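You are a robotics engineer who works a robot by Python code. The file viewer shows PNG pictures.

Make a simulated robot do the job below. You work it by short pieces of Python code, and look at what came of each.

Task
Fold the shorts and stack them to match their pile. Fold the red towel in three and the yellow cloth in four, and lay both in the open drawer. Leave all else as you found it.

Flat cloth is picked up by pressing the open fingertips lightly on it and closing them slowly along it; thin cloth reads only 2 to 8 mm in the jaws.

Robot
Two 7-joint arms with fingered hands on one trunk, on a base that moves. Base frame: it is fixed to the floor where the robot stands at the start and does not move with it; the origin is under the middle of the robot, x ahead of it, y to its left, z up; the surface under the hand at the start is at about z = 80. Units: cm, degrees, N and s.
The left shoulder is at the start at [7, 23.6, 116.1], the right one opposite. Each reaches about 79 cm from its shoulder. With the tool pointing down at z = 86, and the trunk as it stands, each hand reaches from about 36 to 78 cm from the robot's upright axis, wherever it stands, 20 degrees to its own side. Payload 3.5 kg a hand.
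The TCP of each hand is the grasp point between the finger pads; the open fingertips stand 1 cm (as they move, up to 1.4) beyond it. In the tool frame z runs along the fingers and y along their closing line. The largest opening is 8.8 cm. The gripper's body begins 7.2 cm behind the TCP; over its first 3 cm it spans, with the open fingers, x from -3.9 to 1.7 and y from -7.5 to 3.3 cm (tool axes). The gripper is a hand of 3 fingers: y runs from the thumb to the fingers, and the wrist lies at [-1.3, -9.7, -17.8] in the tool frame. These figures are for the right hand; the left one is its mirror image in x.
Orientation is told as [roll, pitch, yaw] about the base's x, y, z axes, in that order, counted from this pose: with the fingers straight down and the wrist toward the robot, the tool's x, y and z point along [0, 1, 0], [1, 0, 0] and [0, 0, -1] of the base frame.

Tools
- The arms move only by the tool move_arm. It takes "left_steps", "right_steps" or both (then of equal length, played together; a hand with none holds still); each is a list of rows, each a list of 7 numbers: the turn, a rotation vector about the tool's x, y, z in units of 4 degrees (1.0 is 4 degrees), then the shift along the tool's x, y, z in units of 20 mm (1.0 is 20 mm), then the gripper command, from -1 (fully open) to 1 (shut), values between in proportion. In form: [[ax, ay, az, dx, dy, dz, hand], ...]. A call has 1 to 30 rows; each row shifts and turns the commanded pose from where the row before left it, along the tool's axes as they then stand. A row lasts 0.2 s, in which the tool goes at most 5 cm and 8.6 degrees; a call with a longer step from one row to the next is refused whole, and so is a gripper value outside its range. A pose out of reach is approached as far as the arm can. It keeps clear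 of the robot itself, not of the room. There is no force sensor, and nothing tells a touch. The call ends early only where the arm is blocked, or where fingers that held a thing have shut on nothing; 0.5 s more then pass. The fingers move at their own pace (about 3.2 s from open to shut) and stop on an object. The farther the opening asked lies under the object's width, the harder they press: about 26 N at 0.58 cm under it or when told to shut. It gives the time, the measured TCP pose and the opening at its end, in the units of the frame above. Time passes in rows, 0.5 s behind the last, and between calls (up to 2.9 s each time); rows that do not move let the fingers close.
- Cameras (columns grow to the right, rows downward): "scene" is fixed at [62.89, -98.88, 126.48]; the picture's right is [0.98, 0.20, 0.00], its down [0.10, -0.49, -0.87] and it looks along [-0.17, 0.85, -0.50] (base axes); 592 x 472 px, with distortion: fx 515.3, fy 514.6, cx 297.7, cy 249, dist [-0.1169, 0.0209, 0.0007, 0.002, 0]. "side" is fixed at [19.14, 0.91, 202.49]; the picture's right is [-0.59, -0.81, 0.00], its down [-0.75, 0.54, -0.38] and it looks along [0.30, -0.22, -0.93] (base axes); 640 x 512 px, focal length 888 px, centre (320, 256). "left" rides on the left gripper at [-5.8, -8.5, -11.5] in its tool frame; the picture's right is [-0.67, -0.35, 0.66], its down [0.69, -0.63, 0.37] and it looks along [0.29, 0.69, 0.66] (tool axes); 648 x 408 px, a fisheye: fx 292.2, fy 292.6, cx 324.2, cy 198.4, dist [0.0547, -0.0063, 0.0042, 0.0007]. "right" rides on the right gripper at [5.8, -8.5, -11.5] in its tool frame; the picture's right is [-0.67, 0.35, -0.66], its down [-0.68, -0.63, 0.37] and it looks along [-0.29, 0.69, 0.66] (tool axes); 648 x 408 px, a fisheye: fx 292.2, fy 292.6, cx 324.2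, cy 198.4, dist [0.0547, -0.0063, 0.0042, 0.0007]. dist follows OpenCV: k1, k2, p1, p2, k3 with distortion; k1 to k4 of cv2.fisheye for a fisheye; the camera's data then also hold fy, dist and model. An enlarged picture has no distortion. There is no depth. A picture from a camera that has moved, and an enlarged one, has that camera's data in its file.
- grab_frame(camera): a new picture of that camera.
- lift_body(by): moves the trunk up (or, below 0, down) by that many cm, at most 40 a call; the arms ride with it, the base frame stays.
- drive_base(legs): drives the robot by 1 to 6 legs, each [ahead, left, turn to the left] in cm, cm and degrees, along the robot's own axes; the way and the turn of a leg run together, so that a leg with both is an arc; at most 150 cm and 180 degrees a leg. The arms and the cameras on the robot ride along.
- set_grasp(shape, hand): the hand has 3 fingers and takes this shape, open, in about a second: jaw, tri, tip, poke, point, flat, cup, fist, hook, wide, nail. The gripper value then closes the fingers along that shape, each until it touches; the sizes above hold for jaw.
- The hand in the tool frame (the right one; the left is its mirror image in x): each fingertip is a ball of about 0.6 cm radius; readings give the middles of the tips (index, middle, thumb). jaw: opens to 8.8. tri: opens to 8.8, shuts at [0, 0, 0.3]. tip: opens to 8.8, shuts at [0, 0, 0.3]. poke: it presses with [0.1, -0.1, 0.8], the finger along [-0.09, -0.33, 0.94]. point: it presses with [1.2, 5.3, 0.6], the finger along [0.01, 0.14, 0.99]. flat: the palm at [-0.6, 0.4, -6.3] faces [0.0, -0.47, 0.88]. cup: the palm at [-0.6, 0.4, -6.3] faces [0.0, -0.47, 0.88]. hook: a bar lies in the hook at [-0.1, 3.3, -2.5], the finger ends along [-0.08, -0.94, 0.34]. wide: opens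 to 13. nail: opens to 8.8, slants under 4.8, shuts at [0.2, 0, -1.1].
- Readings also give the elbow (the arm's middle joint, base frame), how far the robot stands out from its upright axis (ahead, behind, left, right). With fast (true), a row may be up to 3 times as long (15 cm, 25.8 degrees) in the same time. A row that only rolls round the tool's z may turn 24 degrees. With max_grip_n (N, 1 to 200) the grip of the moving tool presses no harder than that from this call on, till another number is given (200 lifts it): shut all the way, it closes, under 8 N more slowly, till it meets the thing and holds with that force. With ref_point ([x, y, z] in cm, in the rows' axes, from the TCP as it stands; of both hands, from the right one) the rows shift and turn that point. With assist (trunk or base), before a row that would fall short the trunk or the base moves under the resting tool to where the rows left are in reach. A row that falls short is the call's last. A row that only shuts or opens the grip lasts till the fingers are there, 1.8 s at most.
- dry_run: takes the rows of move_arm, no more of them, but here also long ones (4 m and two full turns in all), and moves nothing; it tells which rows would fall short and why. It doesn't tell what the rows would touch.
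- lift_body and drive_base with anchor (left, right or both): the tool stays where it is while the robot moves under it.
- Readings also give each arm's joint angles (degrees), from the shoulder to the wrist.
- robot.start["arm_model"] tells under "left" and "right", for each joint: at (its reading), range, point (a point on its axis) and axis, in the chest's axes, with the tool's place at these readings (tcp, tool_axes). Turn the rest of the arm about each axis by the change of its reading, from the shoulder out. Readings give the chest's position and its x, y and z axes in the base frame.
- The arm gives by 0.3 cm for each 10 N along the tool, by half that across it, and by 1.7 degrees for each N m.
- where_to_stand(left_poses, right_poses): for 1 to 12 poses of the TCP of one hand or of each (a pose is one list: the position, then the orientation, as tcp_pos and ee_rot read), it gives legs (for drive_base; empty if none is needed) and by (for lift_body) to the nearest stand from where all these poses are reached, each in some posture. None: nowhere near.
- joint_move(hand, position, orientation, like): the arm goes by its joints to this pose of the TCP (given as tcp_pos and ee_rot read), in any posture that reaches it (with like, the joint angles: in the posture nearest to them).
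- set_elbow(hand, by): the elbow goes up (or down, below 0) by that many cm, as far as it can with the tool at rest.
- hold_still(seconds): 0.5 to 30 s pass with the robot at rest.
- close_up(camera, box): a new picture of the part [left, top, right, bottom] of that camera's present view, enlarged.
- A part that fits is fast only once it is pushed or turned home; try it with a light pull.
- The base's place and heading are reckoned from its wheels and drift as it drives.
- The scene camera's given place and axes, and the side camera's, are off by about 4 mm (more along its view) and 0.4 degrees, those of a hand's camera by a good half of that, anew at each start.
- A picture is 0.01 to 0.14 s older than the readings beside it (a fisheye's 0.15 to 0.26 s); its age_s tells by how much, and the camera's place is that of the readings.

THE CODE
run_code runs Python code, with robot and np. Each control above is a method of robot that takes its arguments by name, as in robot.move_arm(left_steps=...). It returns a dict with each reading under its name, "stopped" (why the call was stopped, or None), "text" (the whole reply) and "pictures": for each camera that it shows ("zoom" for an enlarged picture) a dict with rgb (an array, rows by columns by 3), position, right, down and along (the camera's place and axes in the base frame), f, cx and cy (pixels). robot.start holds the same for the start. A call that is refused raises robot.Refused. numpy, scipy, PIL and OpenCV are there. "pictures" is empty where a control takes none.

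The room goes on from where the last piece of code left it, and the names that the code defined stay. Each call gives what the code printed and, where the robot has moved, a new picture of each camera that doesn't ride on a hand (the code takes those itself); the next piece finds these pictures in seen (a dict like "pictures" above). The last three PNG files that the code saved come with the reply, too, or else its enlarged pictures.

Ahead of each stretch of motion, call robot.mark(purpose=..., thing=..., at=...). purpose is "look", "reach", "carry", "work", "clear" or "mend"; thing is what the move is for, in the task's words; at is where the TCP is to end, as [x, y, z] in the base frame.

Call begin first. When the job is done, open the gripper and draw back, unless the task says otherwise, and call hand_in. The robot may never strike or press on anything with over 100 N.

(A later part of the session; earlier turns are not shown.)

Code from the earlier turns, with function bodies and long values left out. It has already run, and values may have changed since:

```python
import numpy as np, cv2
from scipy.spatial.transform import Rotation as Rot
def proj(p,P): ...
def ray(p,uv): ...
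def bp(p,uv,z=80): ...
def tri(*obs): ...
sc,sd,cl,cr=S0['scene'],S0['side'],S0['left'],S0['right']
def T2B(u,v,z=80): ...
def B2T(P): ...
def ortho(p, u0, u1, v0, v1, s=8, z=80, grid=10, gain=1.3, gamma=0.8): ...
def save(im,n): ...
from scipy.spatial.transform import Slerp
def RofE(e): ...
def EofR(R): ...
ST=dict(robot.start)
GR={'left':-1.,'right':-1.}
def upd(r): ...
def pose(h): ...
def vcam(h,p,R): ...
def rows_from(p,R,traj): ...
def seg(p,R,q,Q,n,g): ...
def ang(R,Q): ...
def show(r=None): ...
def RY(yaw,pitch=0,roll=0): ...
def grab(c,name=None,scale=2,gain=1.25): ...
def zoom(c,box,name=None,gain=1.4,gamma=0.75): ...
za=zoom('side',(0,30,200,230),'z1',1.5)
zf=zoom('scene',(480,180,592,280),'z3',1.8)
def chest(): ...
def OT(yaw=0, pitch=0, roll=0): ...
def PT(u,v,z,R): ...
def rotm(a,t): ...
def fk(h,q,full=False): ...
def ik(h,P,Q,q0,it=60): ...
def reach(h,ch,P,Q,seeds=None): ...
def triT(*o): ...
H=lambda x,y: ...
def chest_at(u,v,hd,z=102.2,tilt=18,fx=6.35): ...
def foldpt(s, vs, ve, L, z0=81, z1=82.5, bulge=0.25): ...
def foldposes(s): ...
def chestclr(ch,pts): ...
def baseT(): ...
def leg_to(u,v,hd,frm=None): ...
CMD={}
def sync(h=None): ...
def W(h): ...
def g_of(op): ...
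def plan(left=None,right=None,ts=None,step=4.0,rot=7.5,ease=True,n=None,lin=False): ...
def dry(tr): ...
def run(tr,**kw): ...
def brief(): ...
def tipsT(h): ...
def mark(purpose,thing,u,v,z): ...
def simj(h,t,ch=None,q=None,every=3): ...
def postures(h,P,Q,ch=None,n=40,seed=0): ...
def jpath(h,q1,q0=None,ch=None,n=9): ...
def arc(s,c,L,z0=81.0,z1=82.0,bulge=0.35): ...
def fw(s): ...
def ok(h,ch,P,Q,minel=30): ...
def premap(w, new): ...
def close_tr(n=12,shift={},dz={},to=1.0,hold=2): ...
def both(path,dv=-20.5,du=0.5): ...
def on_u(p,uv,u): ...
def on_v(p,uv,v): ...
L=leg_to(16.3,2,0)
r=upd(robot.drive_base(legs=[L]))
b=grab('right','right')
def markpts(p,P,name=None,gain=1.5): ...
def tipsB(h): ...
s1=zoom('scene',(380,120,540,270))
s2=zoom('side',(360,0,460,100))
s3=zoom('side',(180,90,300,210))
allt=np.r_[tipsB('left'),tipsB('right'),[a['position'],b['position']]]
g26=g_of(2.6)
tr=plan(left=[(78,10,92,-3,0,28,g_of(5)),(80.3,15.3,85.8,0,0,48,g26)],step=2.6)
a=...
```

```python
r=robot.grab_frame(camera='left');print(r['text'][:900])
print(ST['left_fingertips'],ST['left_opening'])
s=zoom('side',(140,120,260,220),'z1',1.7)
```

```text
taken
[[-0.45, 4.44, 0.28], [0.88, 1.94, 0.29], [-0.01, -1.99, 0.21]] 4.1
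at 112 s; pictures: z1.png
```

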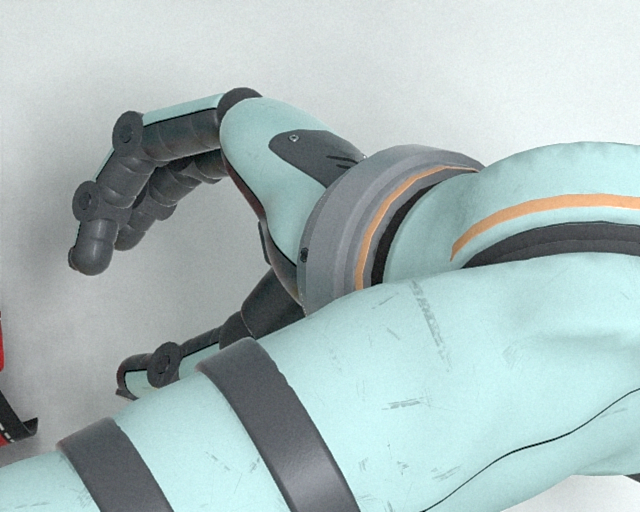

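```python
def grip(**k):
    tr={h:[(CMD[h][0],CMD[h][1],g)] for h,g in k.items()};return run(tr)
mark('mend','the red towel: even out the fingers',80.3,15.3,85.8)
grip(left=g_of(5));print(ST['left_fingertips'],ST['left_opening'],ST['time_s'])
grip(left=g26);print(ST['left_fingertips'],ST['left_opening'],ST['time_s'])
a=grab('left');zB=zoom('left',(300,170,460,350),'z1',1.5)
```

```text
[[-0.44, 3.14, 0.28], [0.86, 3.13, 0.35], [0.05, -3.19, 0.29]] 4.91 113.8
[[-0.46, 1.57, 0.26], [0.9, 1.76, 0.36], [-0.12, -1.47, 0.05]] 2.5 115.1
at 115 s; pictures: scene, side, z1.png
```

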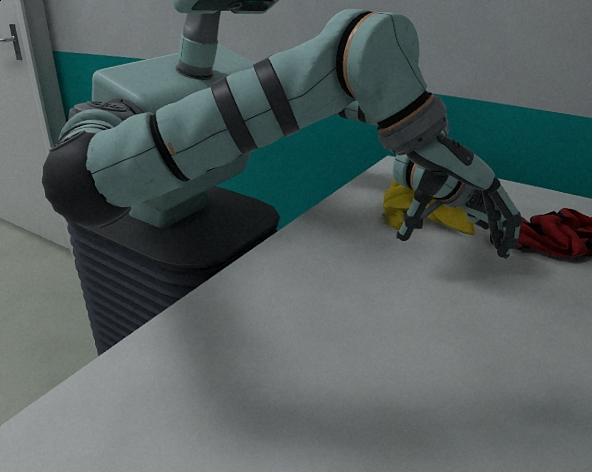

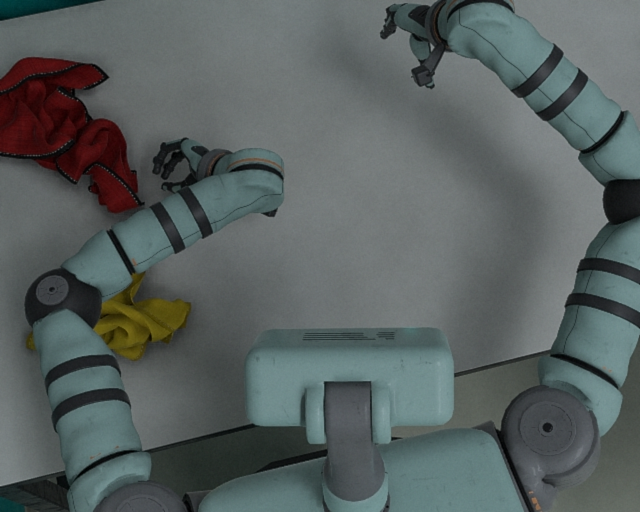

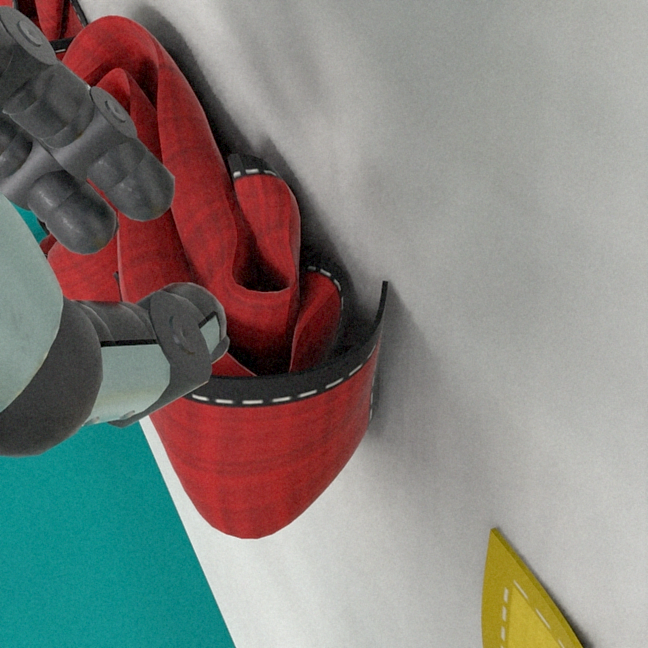

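```python
def curve3d(p1,pts1,p2,poly2):
    poly2=np.array(poly2,float);dense=np.concatenate([np.linspace(poly2[i],poly2[i+1],30) for i in range(len(poly2)-1)])
    out=[]
    r2=ray(p2,dense)
    for uv in pts1:
        d=ray(p1,uv)[0];n=np.cross(d,r2);e=np.abs(n@(p2['position']-p1['position']))/np.linalg.norm(n,axis=1)
        k=e.argmin();X,_=tri((p1,uv),(p2,dense[k]));out.append([*B2T(X).round(1),round(e[k],2)])
    return np.array(out)
print(triT((zB,(386,282)),(za,(370,441))),triT((zB,(386,282)),(za,(370,441)),(zf,(90,317))))
print(curve3d(zB,[(378,335),(345,368),(290,385),(215,388)],za,[(366,447),(358,440),(330,396),(290,360),(247,340)]))
print(curve3d(zB,[(378,335),(345,368),(290,385),(215,388)],zf,[(88,315),(70,285),(68,255),(85,222),(115,200),(150,190),(210,195)]))
print('bulge',curve3d(zB,[(265,292),(232,270),(298,270)],zf,[(135,285),(124,272),(135,245),(160,235),(200,250)]))
print('bottom',B2T(bp(zB,[(372,420),(340,290)],80.2)))
```

```text
([80.8, 19.5, 80.1], [0.07, 0.07]) ([81.0, 19.7, 80.0], [0.09, 0.19, 0.18])
[[80.   19.8  80.9   0.06]
 [79.5  19.7  82.    0.  ]
 [79.7  20.   83.    0.04]
 [80.4  20.4  84.4   0.  ]]
[[80.3 20.4 80.6  0. ]
 [79.9 20.4 81.6  0. ]
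 [80.  20.5 82.9  0. ]
 [80.7 20.9 84.2  0. ]]
bulge [[82.1  20.2  82.4   0.02]
 [82.2  19.2  83.2   0.01]
 [82.5  20.5  81.4   0.13]]
bottom [[80.12 24.12 80.2 ]
 [82.24 21.54 80.2 ]]
at 115 s; pictures: none, as the robot has not moved
```

```python
mark('reach','the red towel: near corner',79.4,21,81.9)
tr=plan(left=[(79.1,18,83.8,-10,0,50,g26),(79.4,21.0,81.9,-12,0,50,g26)],step=1.3)
if dry(tr):
    run(tr);brief();print(tipsT('left'))
    z1=zoom('left',(260,160,420,320),'z1',1.6);z2=zoom('side',(90,150,190,230),'z2',1.7)
```

```text
7 rows: every row is in reach
left cmd [ 79.4  21.   81.9 -12.   -0.   50.    0.4] err [-0.03 -0.04 -0.01] 0.2 open 2.57 J [  87   48  -72  103   68 -128   86] elb [56. 37. 98.]
right cmd [ 83.2 -21.1 100.8  19.8   0.1   0.   -1. ] err [0.01 0.03 0.  ] 0.0 open 8.7 J [101  66 -52  82 109 -93  48] elb [ 52. -41. 108.]
[[81.19 20.52 81.25]
 [81.43 21.37 82.35]
 [77.53 21.6  81.7 ]]
at 117 s; pictures: scene, side, z1.png, z2.png
```

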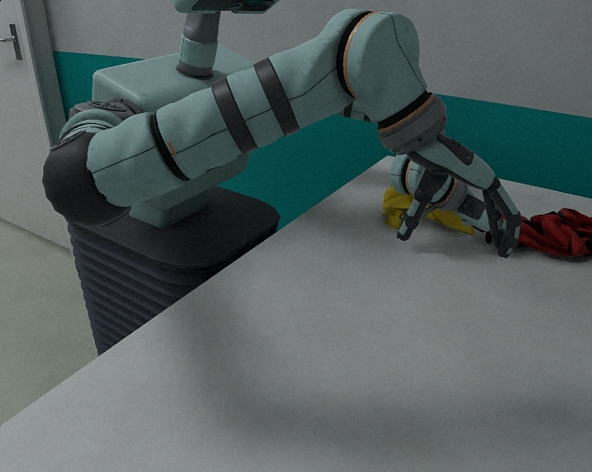

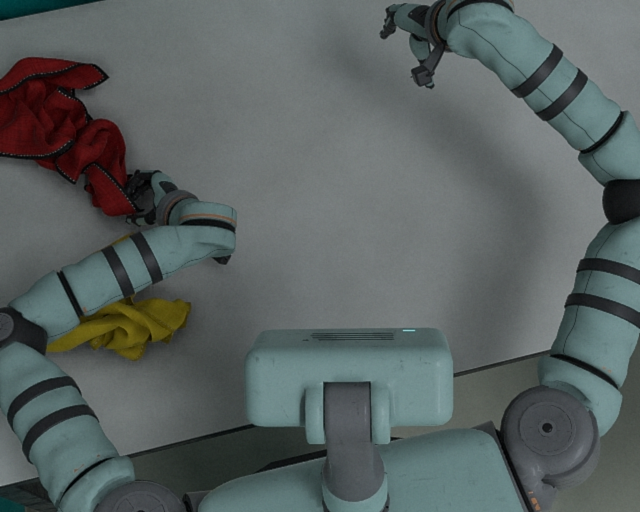

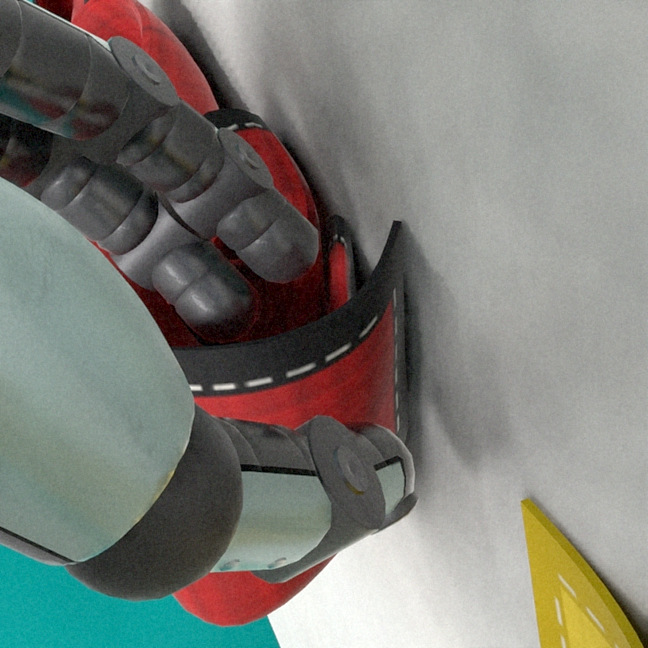

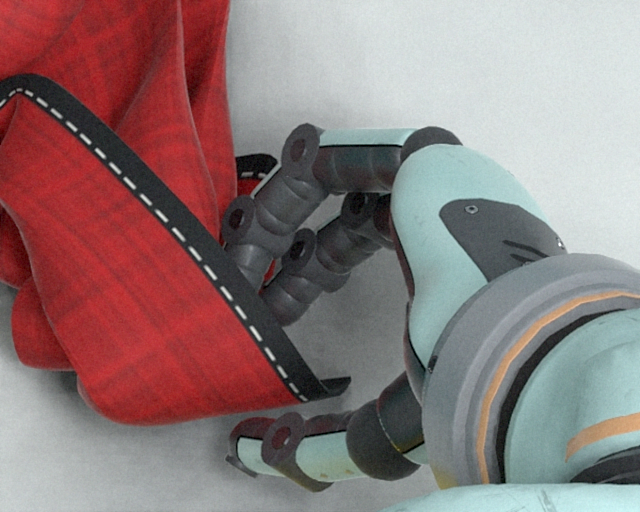

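```python
run(plan(left=[(79.3,21.7,81.8,-12,0,50,g_of(1.5))],n=2));grip(left=1);brief();print(tipsT('left'))
z1=zoom('left',(260,160,420,320),'z1',1.6)
tr=plan(left=[(80.5,21,86,-12,-2,46,1),(85,17,98,-8,-20,25,1),(84,8,112,-5,-42,5,1),(80,3,121,-5,-55,0,1)],
        right=[(82,-22,101,19,-2,0,-1),(78,-25,100,20,-10,0,-1),(72,-28,98,25,-22,0,-1),(68,-29,96,30,-30,0,-1)],step=2.8)
if ST['left_opening']>0.05 and dry(tr):
    mark('carry','the red towel: hang it by a corner',80,3,147)
    run(tr);brief();b=grab('right','right')
```

```text
left cmd [ 79.3  21.7  81.8 -12.   -0.   50.    1. ] err [-0.04 -0.08 -0.04] 0.2 open 0.7 J [  87   49  -72  104   68 -127   86] elb [56. 38. 98.]
right cmd [ 83.2 -21.1 100.8  19.8   0.1   0.   -1. ] err [0.01 0.03 0.  ] 0.0 open 8.7 J [101  66 -52  82 109 -93  48] elb [ 52. -41. 108.]
[[79.97 21.39 81.34]
 [80.03 22.06 82.4 ]
 [79.11 21.46 81.75]]
18 rows: every row is in reach
left cmd [ 80.   3. 121.  -5. -55.  -0.   1.] err [-0.1  -0.11  0.01] 0.3 open 0.0 J [ 112   43  -46  104   51 -105   97] elb [ 58.  31. 110.]
right cmd [ 68. -29.  96.  30. -30.  -0.  -1.] err [ 0.   -0.05  0.02] 0.0 open 8.7 J [ 66 122 -54 130 108  -6   3] elb [ 28. -50. 115.]
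at 124 s; pictures: scene, side, z1.png, right.png
```

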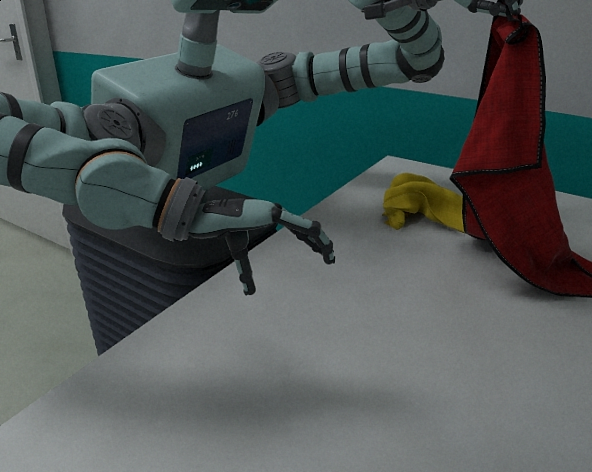

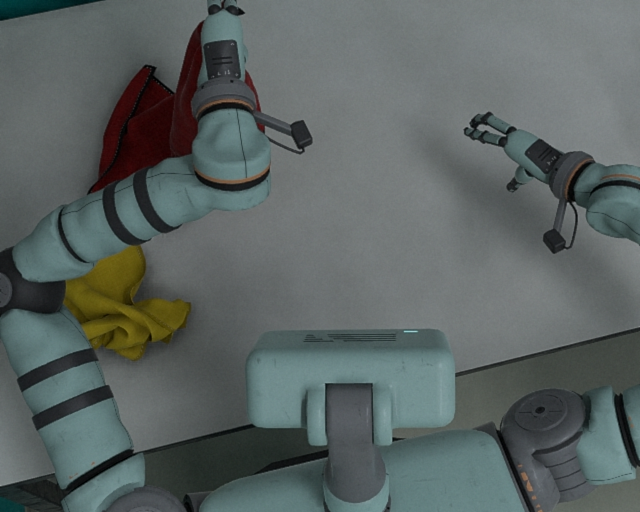

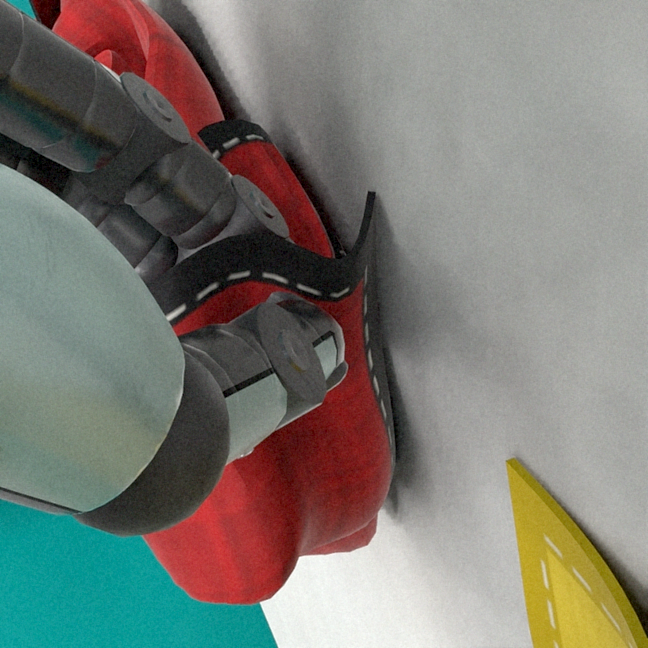

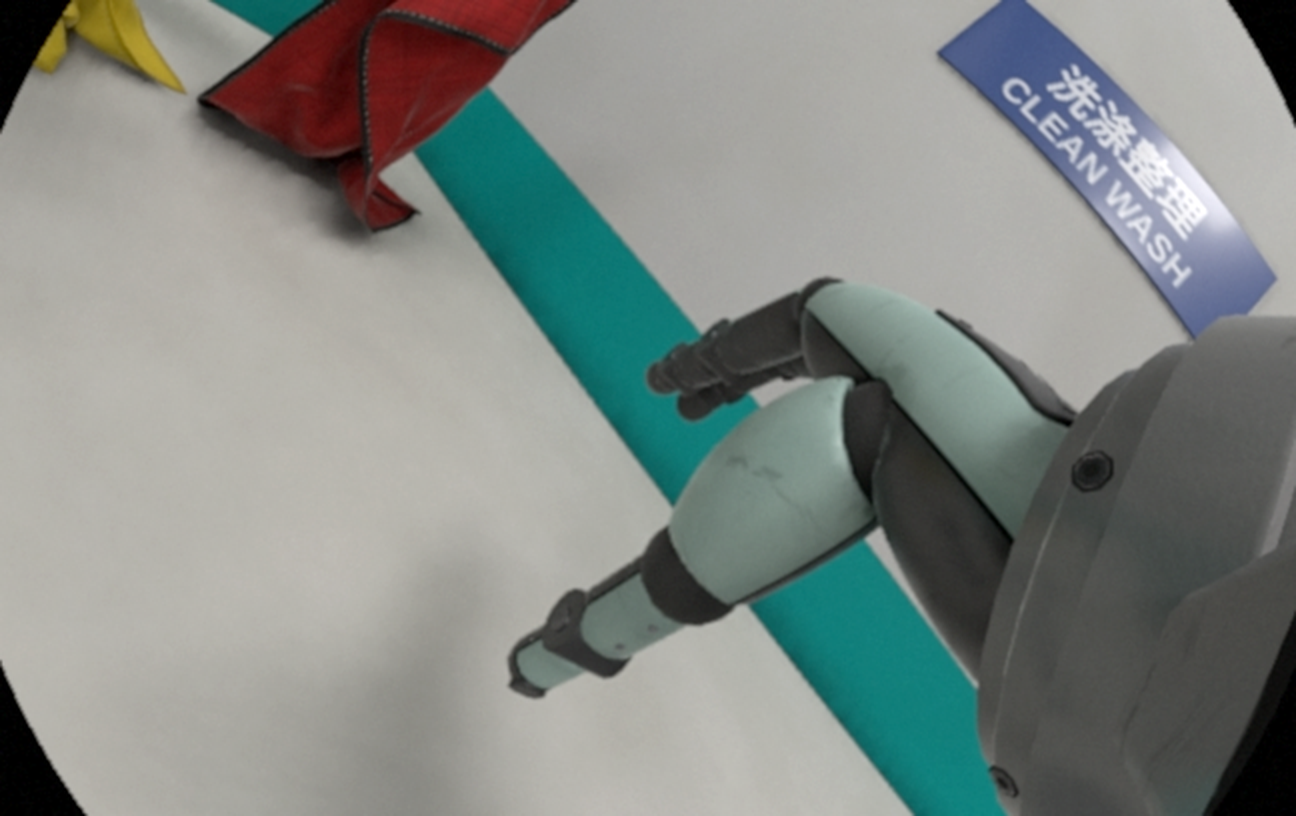

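```python
s1=zoom('scene',(430,0,592,300),'z1',1.9);s2=zoom('right',(90,0,300,130),'z2',1.6);a=grab('left','left')
S=seen['scene']
print('D',triT((S,(541,165)),(b,H(509,53))),'fold',triT((S,(451,177)),(b,H(378,14))),'C',triT((S,(464,232)),(b,H(199,101))))
```

```text
D ([87.4, 5.2, 101.6], [0.23, 0.23]) fold ([75.4, 3.8, 97.7], [0.09, 0.09]) C ([75.6, 17.8, 81.9], [0.3, 0.3])
at 125 s; pictures: z1.png, z2.png, left.png
```

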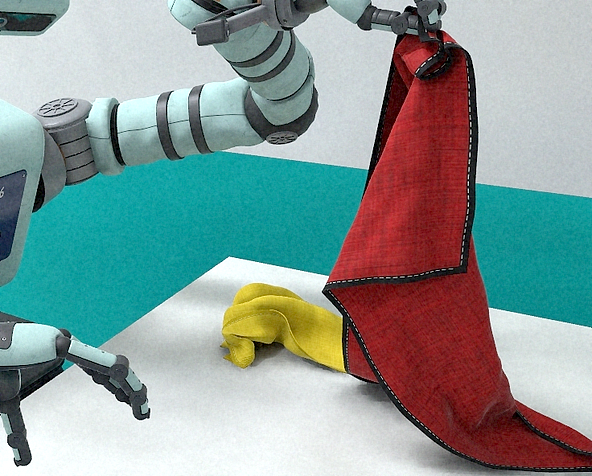

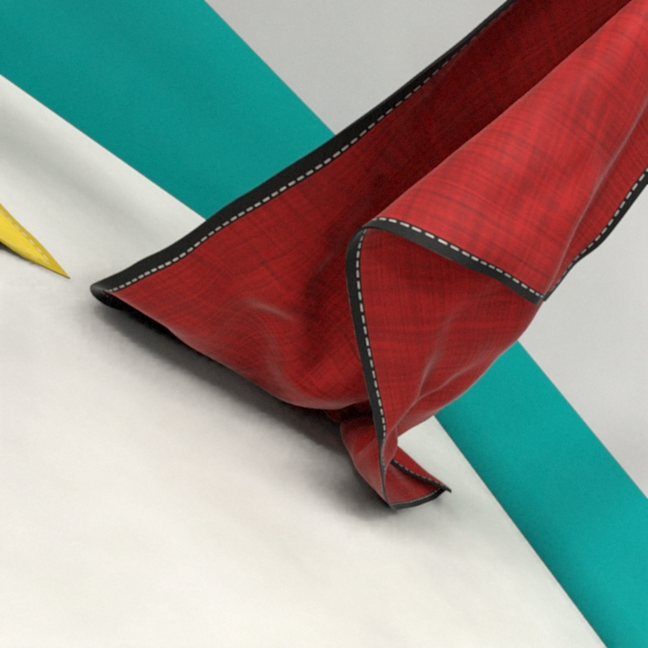

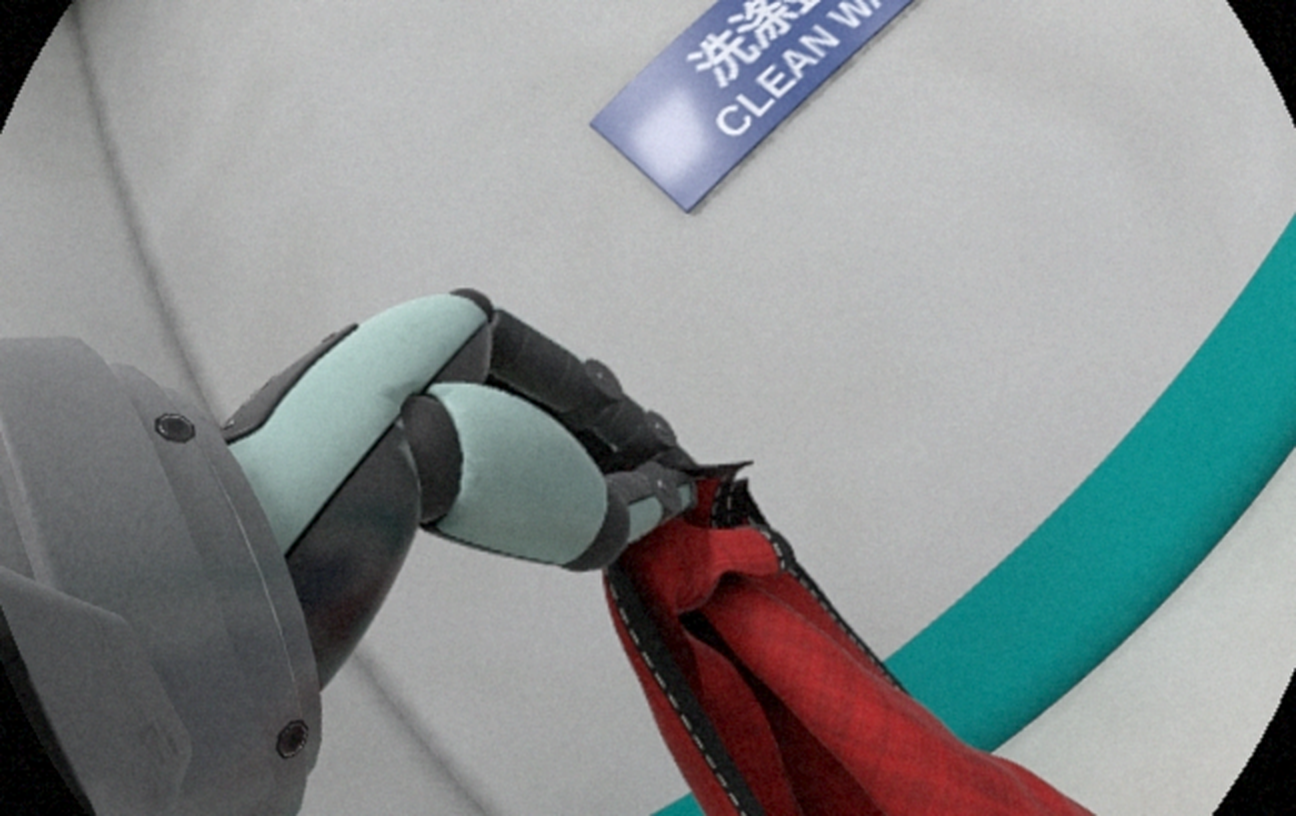

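```python
mark('carry','the red towel: hang it free',76,4,138)
r=upd(robot.lift_body(by=12));print(r['stopped'],r['chest position'],r['trunk travel left (down, up)']);sync();brief()
tr=plan(left=[(78,4,136,-12,-30,-35,1),(76,4,138,-20,-8,-70,1)],right=[(76,-26,111,20,-15,35,g_of(7)),(78,-20,114,10,-5,70,g_of(5))],step=2.5,rot=6.5)
simj('right',tr['right']);simj('left',tr['left']);dry(tr)
```

```text
None [16.85, -5.85, 115.56] [-23.3, 22.2]
left cmd [ 80.1   2.9 132.8  -4.9 -54.8  -0.3   1. ] err [0. 0. 0.] 0.0 open 0.0 J [ 86  15 -17  93  24 -94  63] elb [ 54.  23. 112.]
right cmd [ 68.1 -29.2 107.9  30.1 -29.9  -0.1  -1. ] err [0. 0. 0.] 0.0 open 8.7 J [ 43 102 -36 119  94 -18  16] elb [ 28. -52. 122.]
0 [ 69. -29. 108.] [ 45.  99. -36. 116. 102. -22.  10.] 0.0 [ 29. -52. 121.]
3 [ 73. -28. 109.] [ 55.  86. -37. 100. 123. -44.   8.] 0.0 [ 35. -51. 117.]
6 [ 75. -27. 111.] [ 63.  77. -39.  85. 134. -57.  12.] 0.0 [ 39. -48. 116.]
9 [ 77. -25. 112.] [ 67.  71. -41.  76. 143. -63.  18.] 0.0 [ 42. -47. 115.]
12 [ 78. -22. 113.] [ 67.  67. -40.  72. 150. -63.  24.] 0.0 [ 43. -45. 114.]
15 [ 78. -20. 114.] [ 65.  65. -39.  74. 154. -56.  28.] 0.0 [ 44. -45. 113.]
0 [ 80.   3. 133.] [ 86.  16. -16.  92.  27. -94.  62.] 0.0 [ 54.  23. 113.]
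3 [ 79.   4. 134.] [ 88.  16.  -5.  89.  48. -97.  58.] 0.0 [ 54.  23. 114.]
6 [ 78.   4. 136.] [  92.   17.    4.   81.   65. -102.   59.] 0.0 [ 54.  23. 116.]
9 [ 78.   4. 137.] [  95.   17.   12.   71.   79. -105.   62.] 0.0 [ 54.  23. 118.]
12 [ 77.   4. 137.] [  97.   17.   17.   62.   91. -108.   67.] 0.0 [ 54.  23. 119.]
15 [ 76.   4. 138.] [  97.   17.   21.   58.   98. -109.   74.] 0.0 [ 54.  23. 119.]
16 rows: every row is in reach
at 127 s; pictures: scene, side
```

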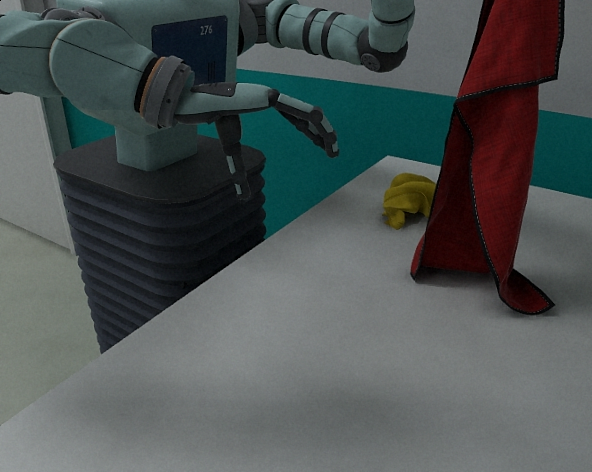

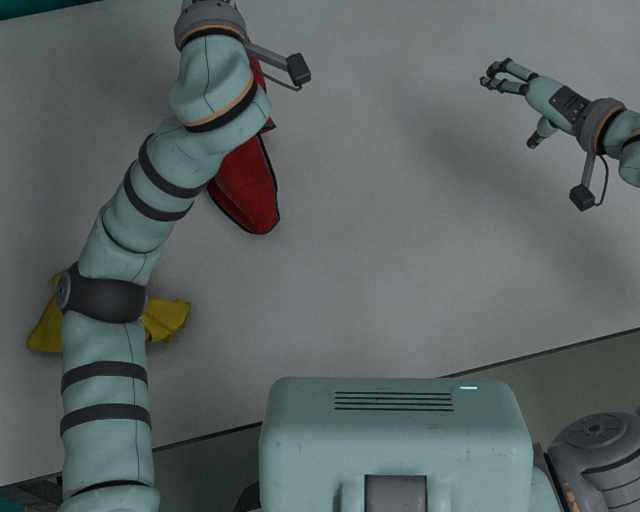

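```python
tr=plan(left=[(78,3,137,-12,-30,-35,1),(75,2,139.5,-20,-8,-70,1)],right=[(74,-27,112,20,-15,35,g_of(7)),(76,-20,116,10,-5,70,g_of(5))],step=2.5,rot=6.5)
if dry(tr):
    run(tr);brief();print(ST['right_fingertips']);b=grab('right','right');a=grab('left','left');s1=zoom('scene',(400,0,592,300),'z1',1.9)
```

```text
16 rows: every row is in reach
left cmd [ 75.    2.  139.5 -20.   -8.  -70.    1. ] err [-0.13  0.07  0.2 ] 0.4 open 0.0 J [  99   15   20   60   96 -108   78] elb [ 54.  22. 120.]
right cmd [ 76.  -20.  116.   10.   -5.   70.   -0.1] err [-0.09  0.09  0.18] 0.2 open 4.88 J [ 60  65 -28  82 145 -58  38] elb [ 42. -46. 112.]
[[0.49, 3.25, 0.28], [-0.91, 3.11, 0.33], [-0.04, -2.98, 0.22]]
at 135 s; pictures: scene, side, right.png, left.png, z1.png
```

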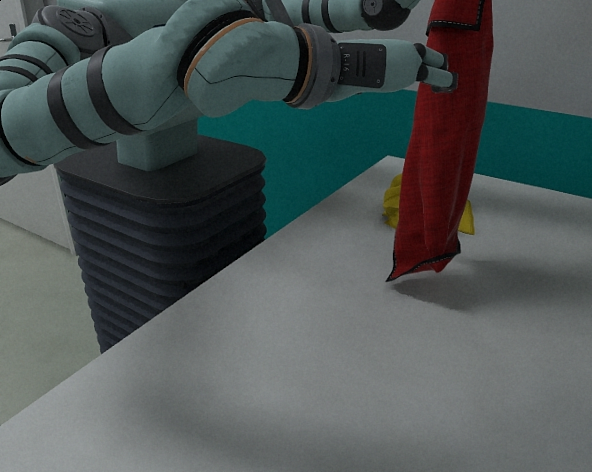

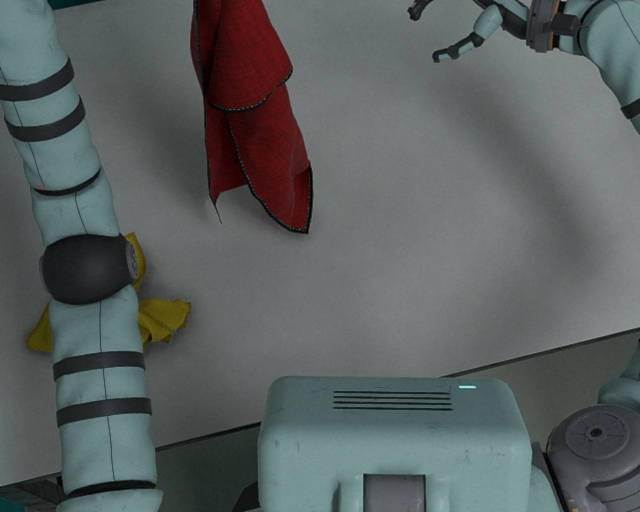

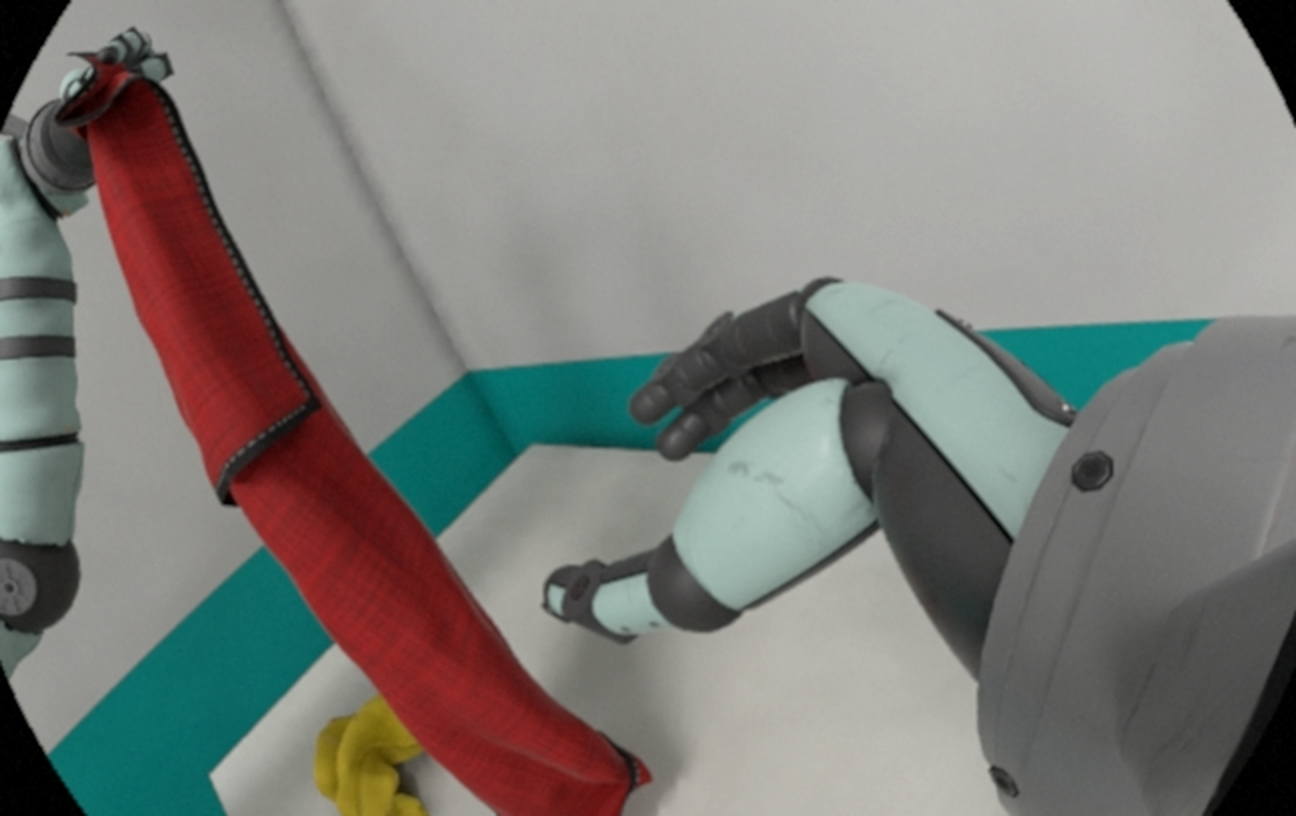

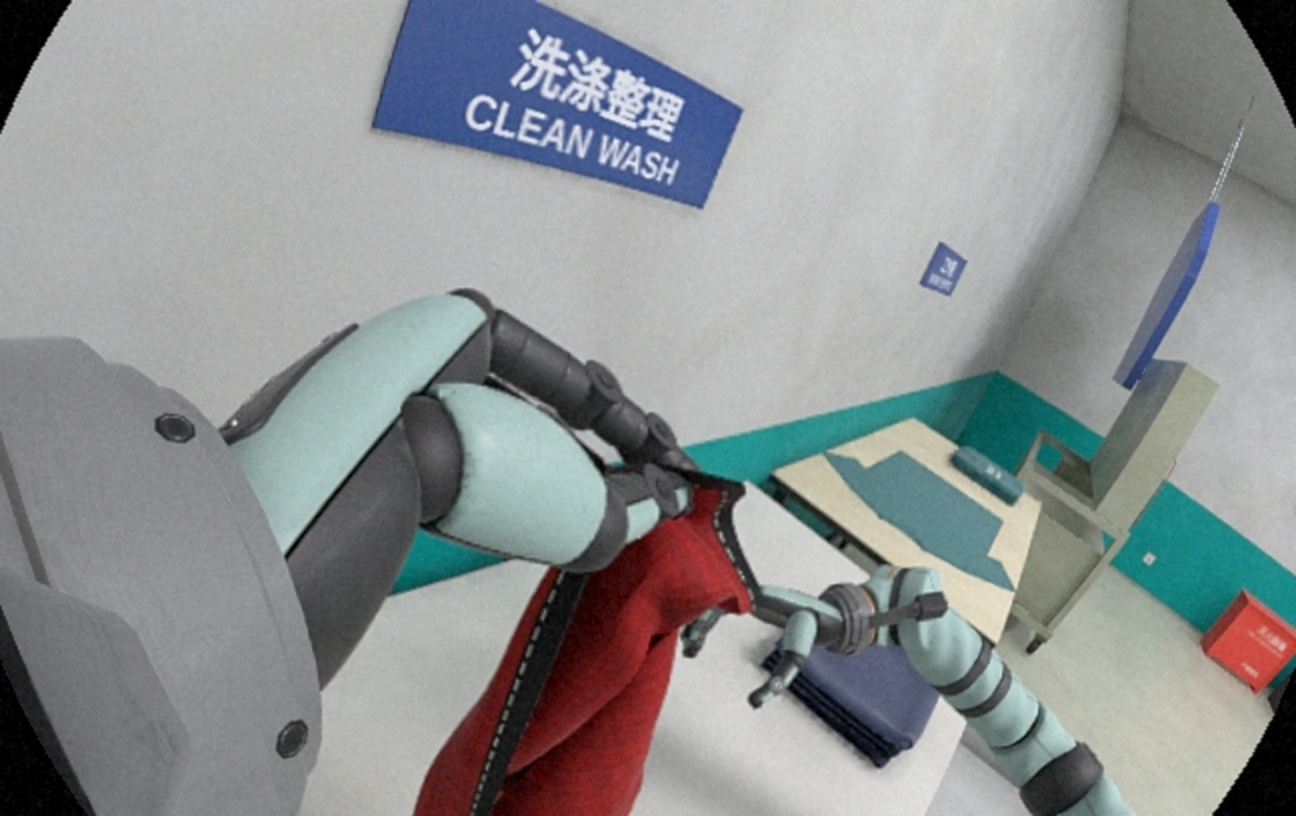

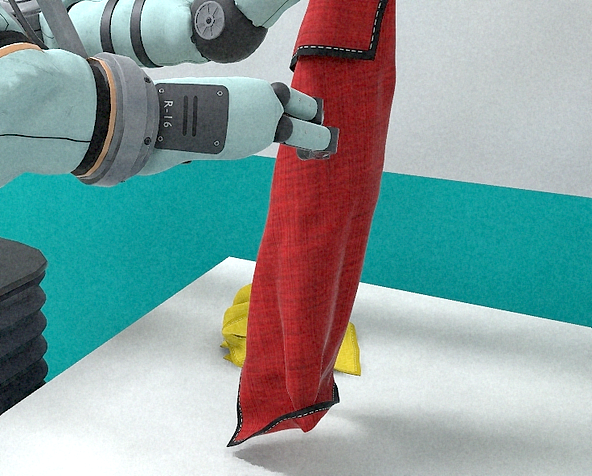

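```python
s1=zoom('scene',(410,0,510,80),'z1',1.9);s2=zoom('side',(180,0,330,130),'z2',1.7);s3=zoom('right',(80,150,200,270),'z3',1.7)
```

```text
at 137 s; pictures: z1.png, z2.png, z3.png
```

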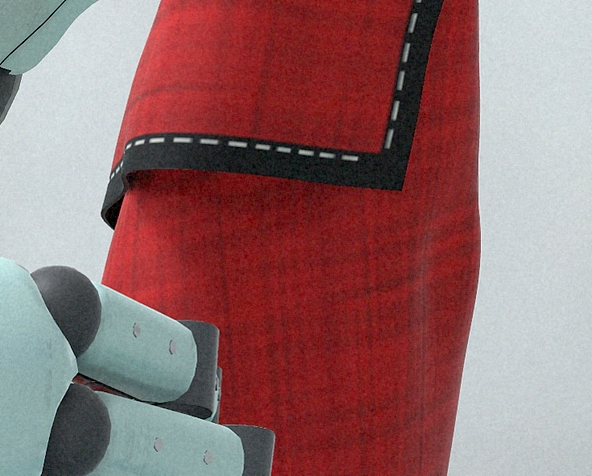

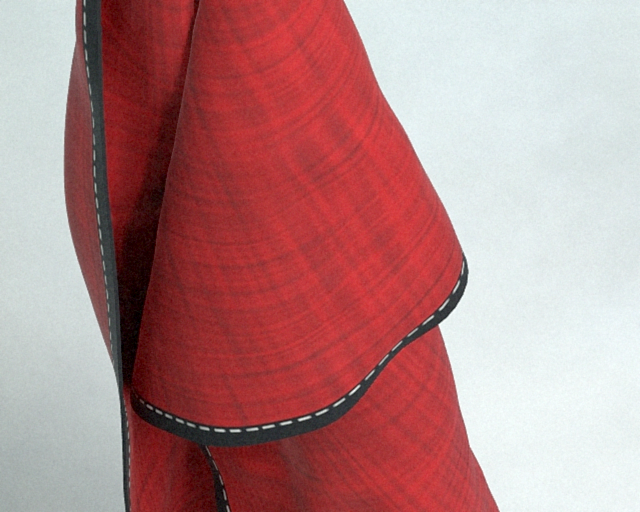

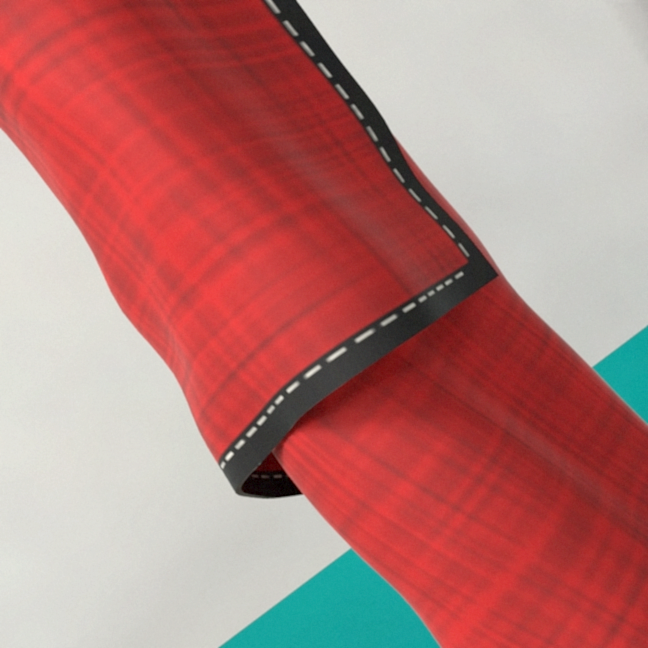

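```python
print('D',triT((s1,(402,190)),(s3,(497,274))))
print(curve3d(s3,[(460,298),(400,340),(340,385),(295,420),(240,488)],s1,[(402,190),(300,181),(200,170),(135,172),(122,195),(108,220)]))
print(curve3d(s2,[(468,265),(452,310),(400,350),(350,410),(290,437),(215,446),(150,420)],s1,[(402,190),(300,181),(200,170),(135,172),(122,195),(108,220),(118,230)]))
print('side edge',curve3d(s3,[(440,205),(395,138),(300,5)],s1,[(402,190),(415,110),(440,20),(445,0)]))
# silhouettes of the roll as rays at given heights
for z in(118,115,112):
    print(z,'side right',B2T(bp(s2,[(440,330),(455,385),(470,450)],z))[:,:2].round(1).tolist())
print('scene far sil',on_v(s1,[(478,100),(480,230),(465,350)],2).round(1).tolist(),'near sil',on_v(s1,[(115,240)],2).round(1).tolist())
print('right far sil',on_v(s3,[(520,300),(640,420)],2).round(1).tolist(),'near',on_v(s3,[(280,465),(400,590)],2).round(1).tolist())
print(B2T(s2['position']),B2T(s1['position']),B2T(s3['position']))
```

```text
D ([77.3, 0.7, 118.9], [0.1, 0.1])
[[ 75.2   -2.8  119.4    0.  ]
 [ 73.5   -3.8  119.6    0.  ]
 [ 72.2   -3.   119.3    0.01]
 [ 71.4   -1.1  118.8    0.  ]
 [ 70.1    1.8  117.7    0.2 ]]
[[ 72.7   -2.9  119.4    0.02]
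 [ 71.8   -2.2  118.8    0.01]
 [ 71.1   -0.5  118.5    0.01]
 [ 70.1    1.3  117.8    0.28]
 [ 69.6    3.1  117.6    0.01]
 [ 69.4    5.2  118.4    0.01]
 [ 70.6    6.8  118.5    0.01]]
side edge [[ 77.2    1.   121.     0.01]
 [ 77.4    1.1  122.9    0.12]
 [ 77.4   -0.4  124.7    3.65]]
118 side right [[71.8, -1.8], [69.9, -1.8], [67.7, -1.7]]
115 side right [[73.7, -2.1], [71.7, -2.1], [69.5, -2.0]]
112 side right [[75.6, -2.5], [73.6, -2.5], [71.3, -2.4]]
scene far sil [[78.3, 2.0, 120.8], [78.8, 2.0, 118.1], [79.0, 2.0, 115.5]] near sil [[70.2, 2.0, 117.3]]
right far sil [[77.7, 2.0, 117.6], [78.4, 2.0, 112.5]] near [[70.9, 2.0, 117.4], [70.9, 2.0, 113.0]]
[ 17.43   7.95 202.49] [ 95.11 -68.45 126.48] [ 68.15 -30.29 124.71]
at 137 s; pictures: none, as the robot has not moved
```

```python
def slerp_tr(h,w,n=None,step=3,rot=7):
    p,R=CMD[h];q=T2B(*w[:3]);Q=OT(*w[3:6])
    n=n or int(np.ceil(max(np.linalg.norm(q-p)/step,ang(R,Q)/rot)))+1
    wts=np.ones(n);wts[0]=wts[-1]=.5;ts=np.cumsum(wts)/wts.sum();s=Slerp([0,1],Rot.from_matrix([R,Q]))
    return [(p+(q-p)*t,s(min(t,1)).as_matrix(),GR[h]+(w[6]-GR[h])*t) for t in ts]
tr={'left':slerp_tr('left',(73,3,139.5,-90,-55,0,1),rot=6)}
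simj('left',tr['left'])
if dry(tr):
    mark('work','the red towel: turn its corner to the right hand',73,3,139.5)
    run(tr);brief();b=grab('right','right');s1=zoom('scene',(400,0,520,100),'z1',1.9);s2=zoom('side',(160,0,360,170),'z2',1.7)
```

```text
0 [ 75.   2. 139.] [  99.   15.   20.   59.   96. -107.   73.] 0.0 [ 54.  22. 120.]
3 [ 74.   2. 139.] [  98.   14.   24.   58.   98. -106.   54.] 0.0 [ 54.  22. 120.]
6 [ 74.   3. 140.] [  99.   13.   27.   56.  102. -107.   35.] 0.0 [ 54.  21. 120.]
9 [ 74.   3. 140.] [ 101.   12.   30.   53.  107. -110.   17.] 0.0 [ 54.  21. 121.]
12 [ 73.   3. 140.] [ 103.   13.   33.   48.  112. -115.    1.] 0.0 [ 54.  21. 122.]
13 [ 73.   3. 140.] [ 103.   13.   33.   47.  113. -116.   -2.] 0.0 [ 54.  21. 122.]
14 rows: every row is in reach
left cmd [ 73.    3.  139.5 -90.  -55.    0.    1. ] err [-0.16  0.09  0.18] 0.3 open 0.0 J [ 103   13   33   50  114 -117    0] elb [ 53.  21. 122.]
right cmd [ 76.  -20.  116.   10.   -5.   70.   -0.1] err [-0.11  0.06  0.17] 0.3 open 4.95 J [ 60  66 -28  82 145 -58  38] elb [ 42. -46. 112.]
at 141 s; pictures: scene, side, right.png, z1.png, z2.png
```

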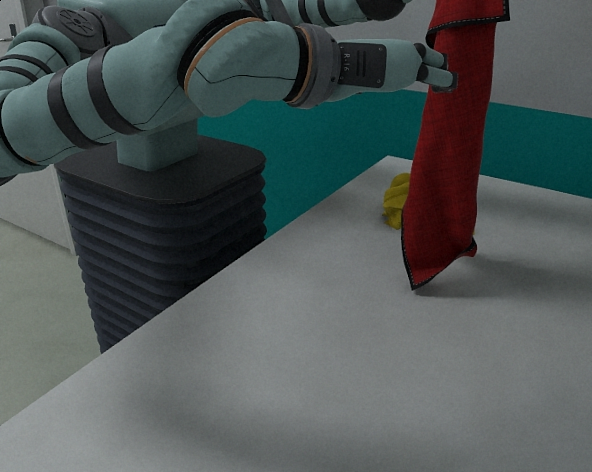

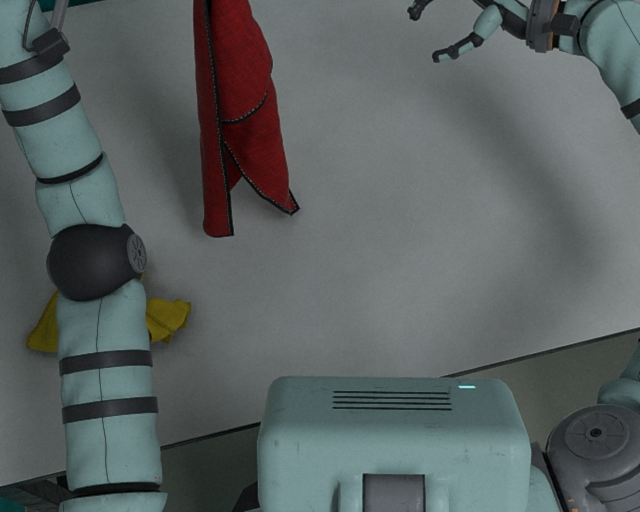

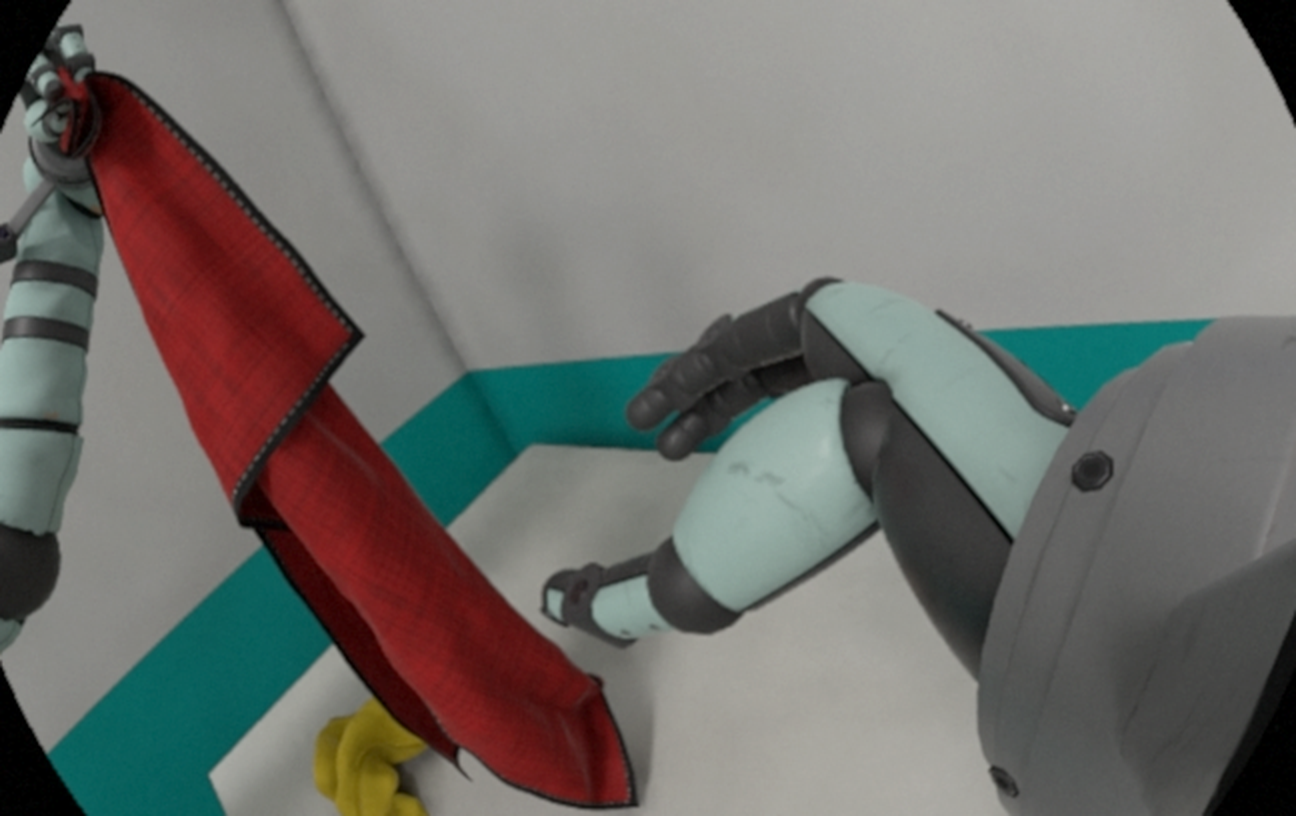

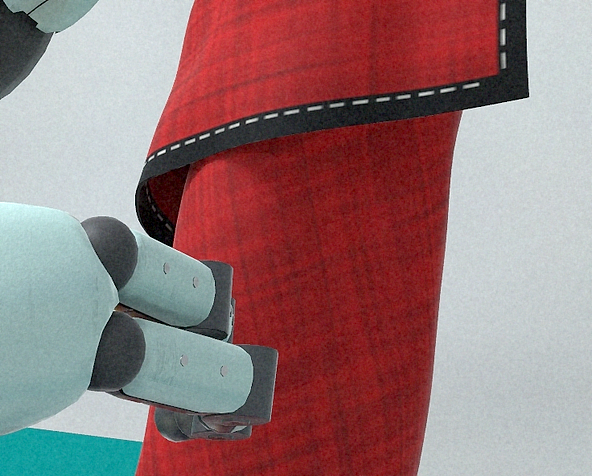

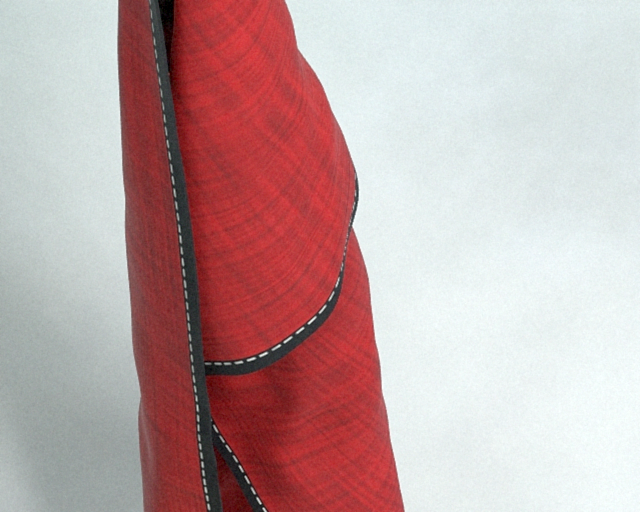

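```python
s3=zoom('right',(100,110,220,270),'z3',1.7)
print('D',triT((s1,(529,97)),(b,H(364,336))))
print(curve3d(b,[H(348,357),H(328,384),H(300,420),H(268,460)],s1,[(529,97),(450,112),(350,127),(260,142),(180,168),(140,195)]))
print('side',curve3d(b,[H(335,298),H(300,255)],s1,[(529,97),(527,50),(525,0)]))
for v in(1,3,5): print(v,'scene far sil',on_v(s1,[(458,125)],v).round(1).tolist(),'right far sil',on_v(b,[H(333,390)],v).round(1).tolist())
```

```text
D ([80.9, 1.0, 120.6], [0.05, 0.05])
[[ 79.    -0.1  120.2    0.  ]
 [ 77.    -1.1  119.9    0.01]
 [ 74.6   -1.9  119.4    0.01]
 [ 72.4   -0.7  118.6    0.01]]
side [[ 80.4    0.7  123.1    0.21]
 [ 80.1    0.7  124.5    3.17]]
1 scene far sil [[79.2, 1.0, 119.8]] right far sil [[77.7, 1.0, 119.1]]
3 scene far sil [[78.7, 3.0, 119.6]] right far sil [[78.3, 3.0, 118.7]]
5 scene far sil [[78.2, 5.0, 119.5]] right far sil [[78.9, 5.0, 118.4]]
at 141 s; pictures: z3.png
```

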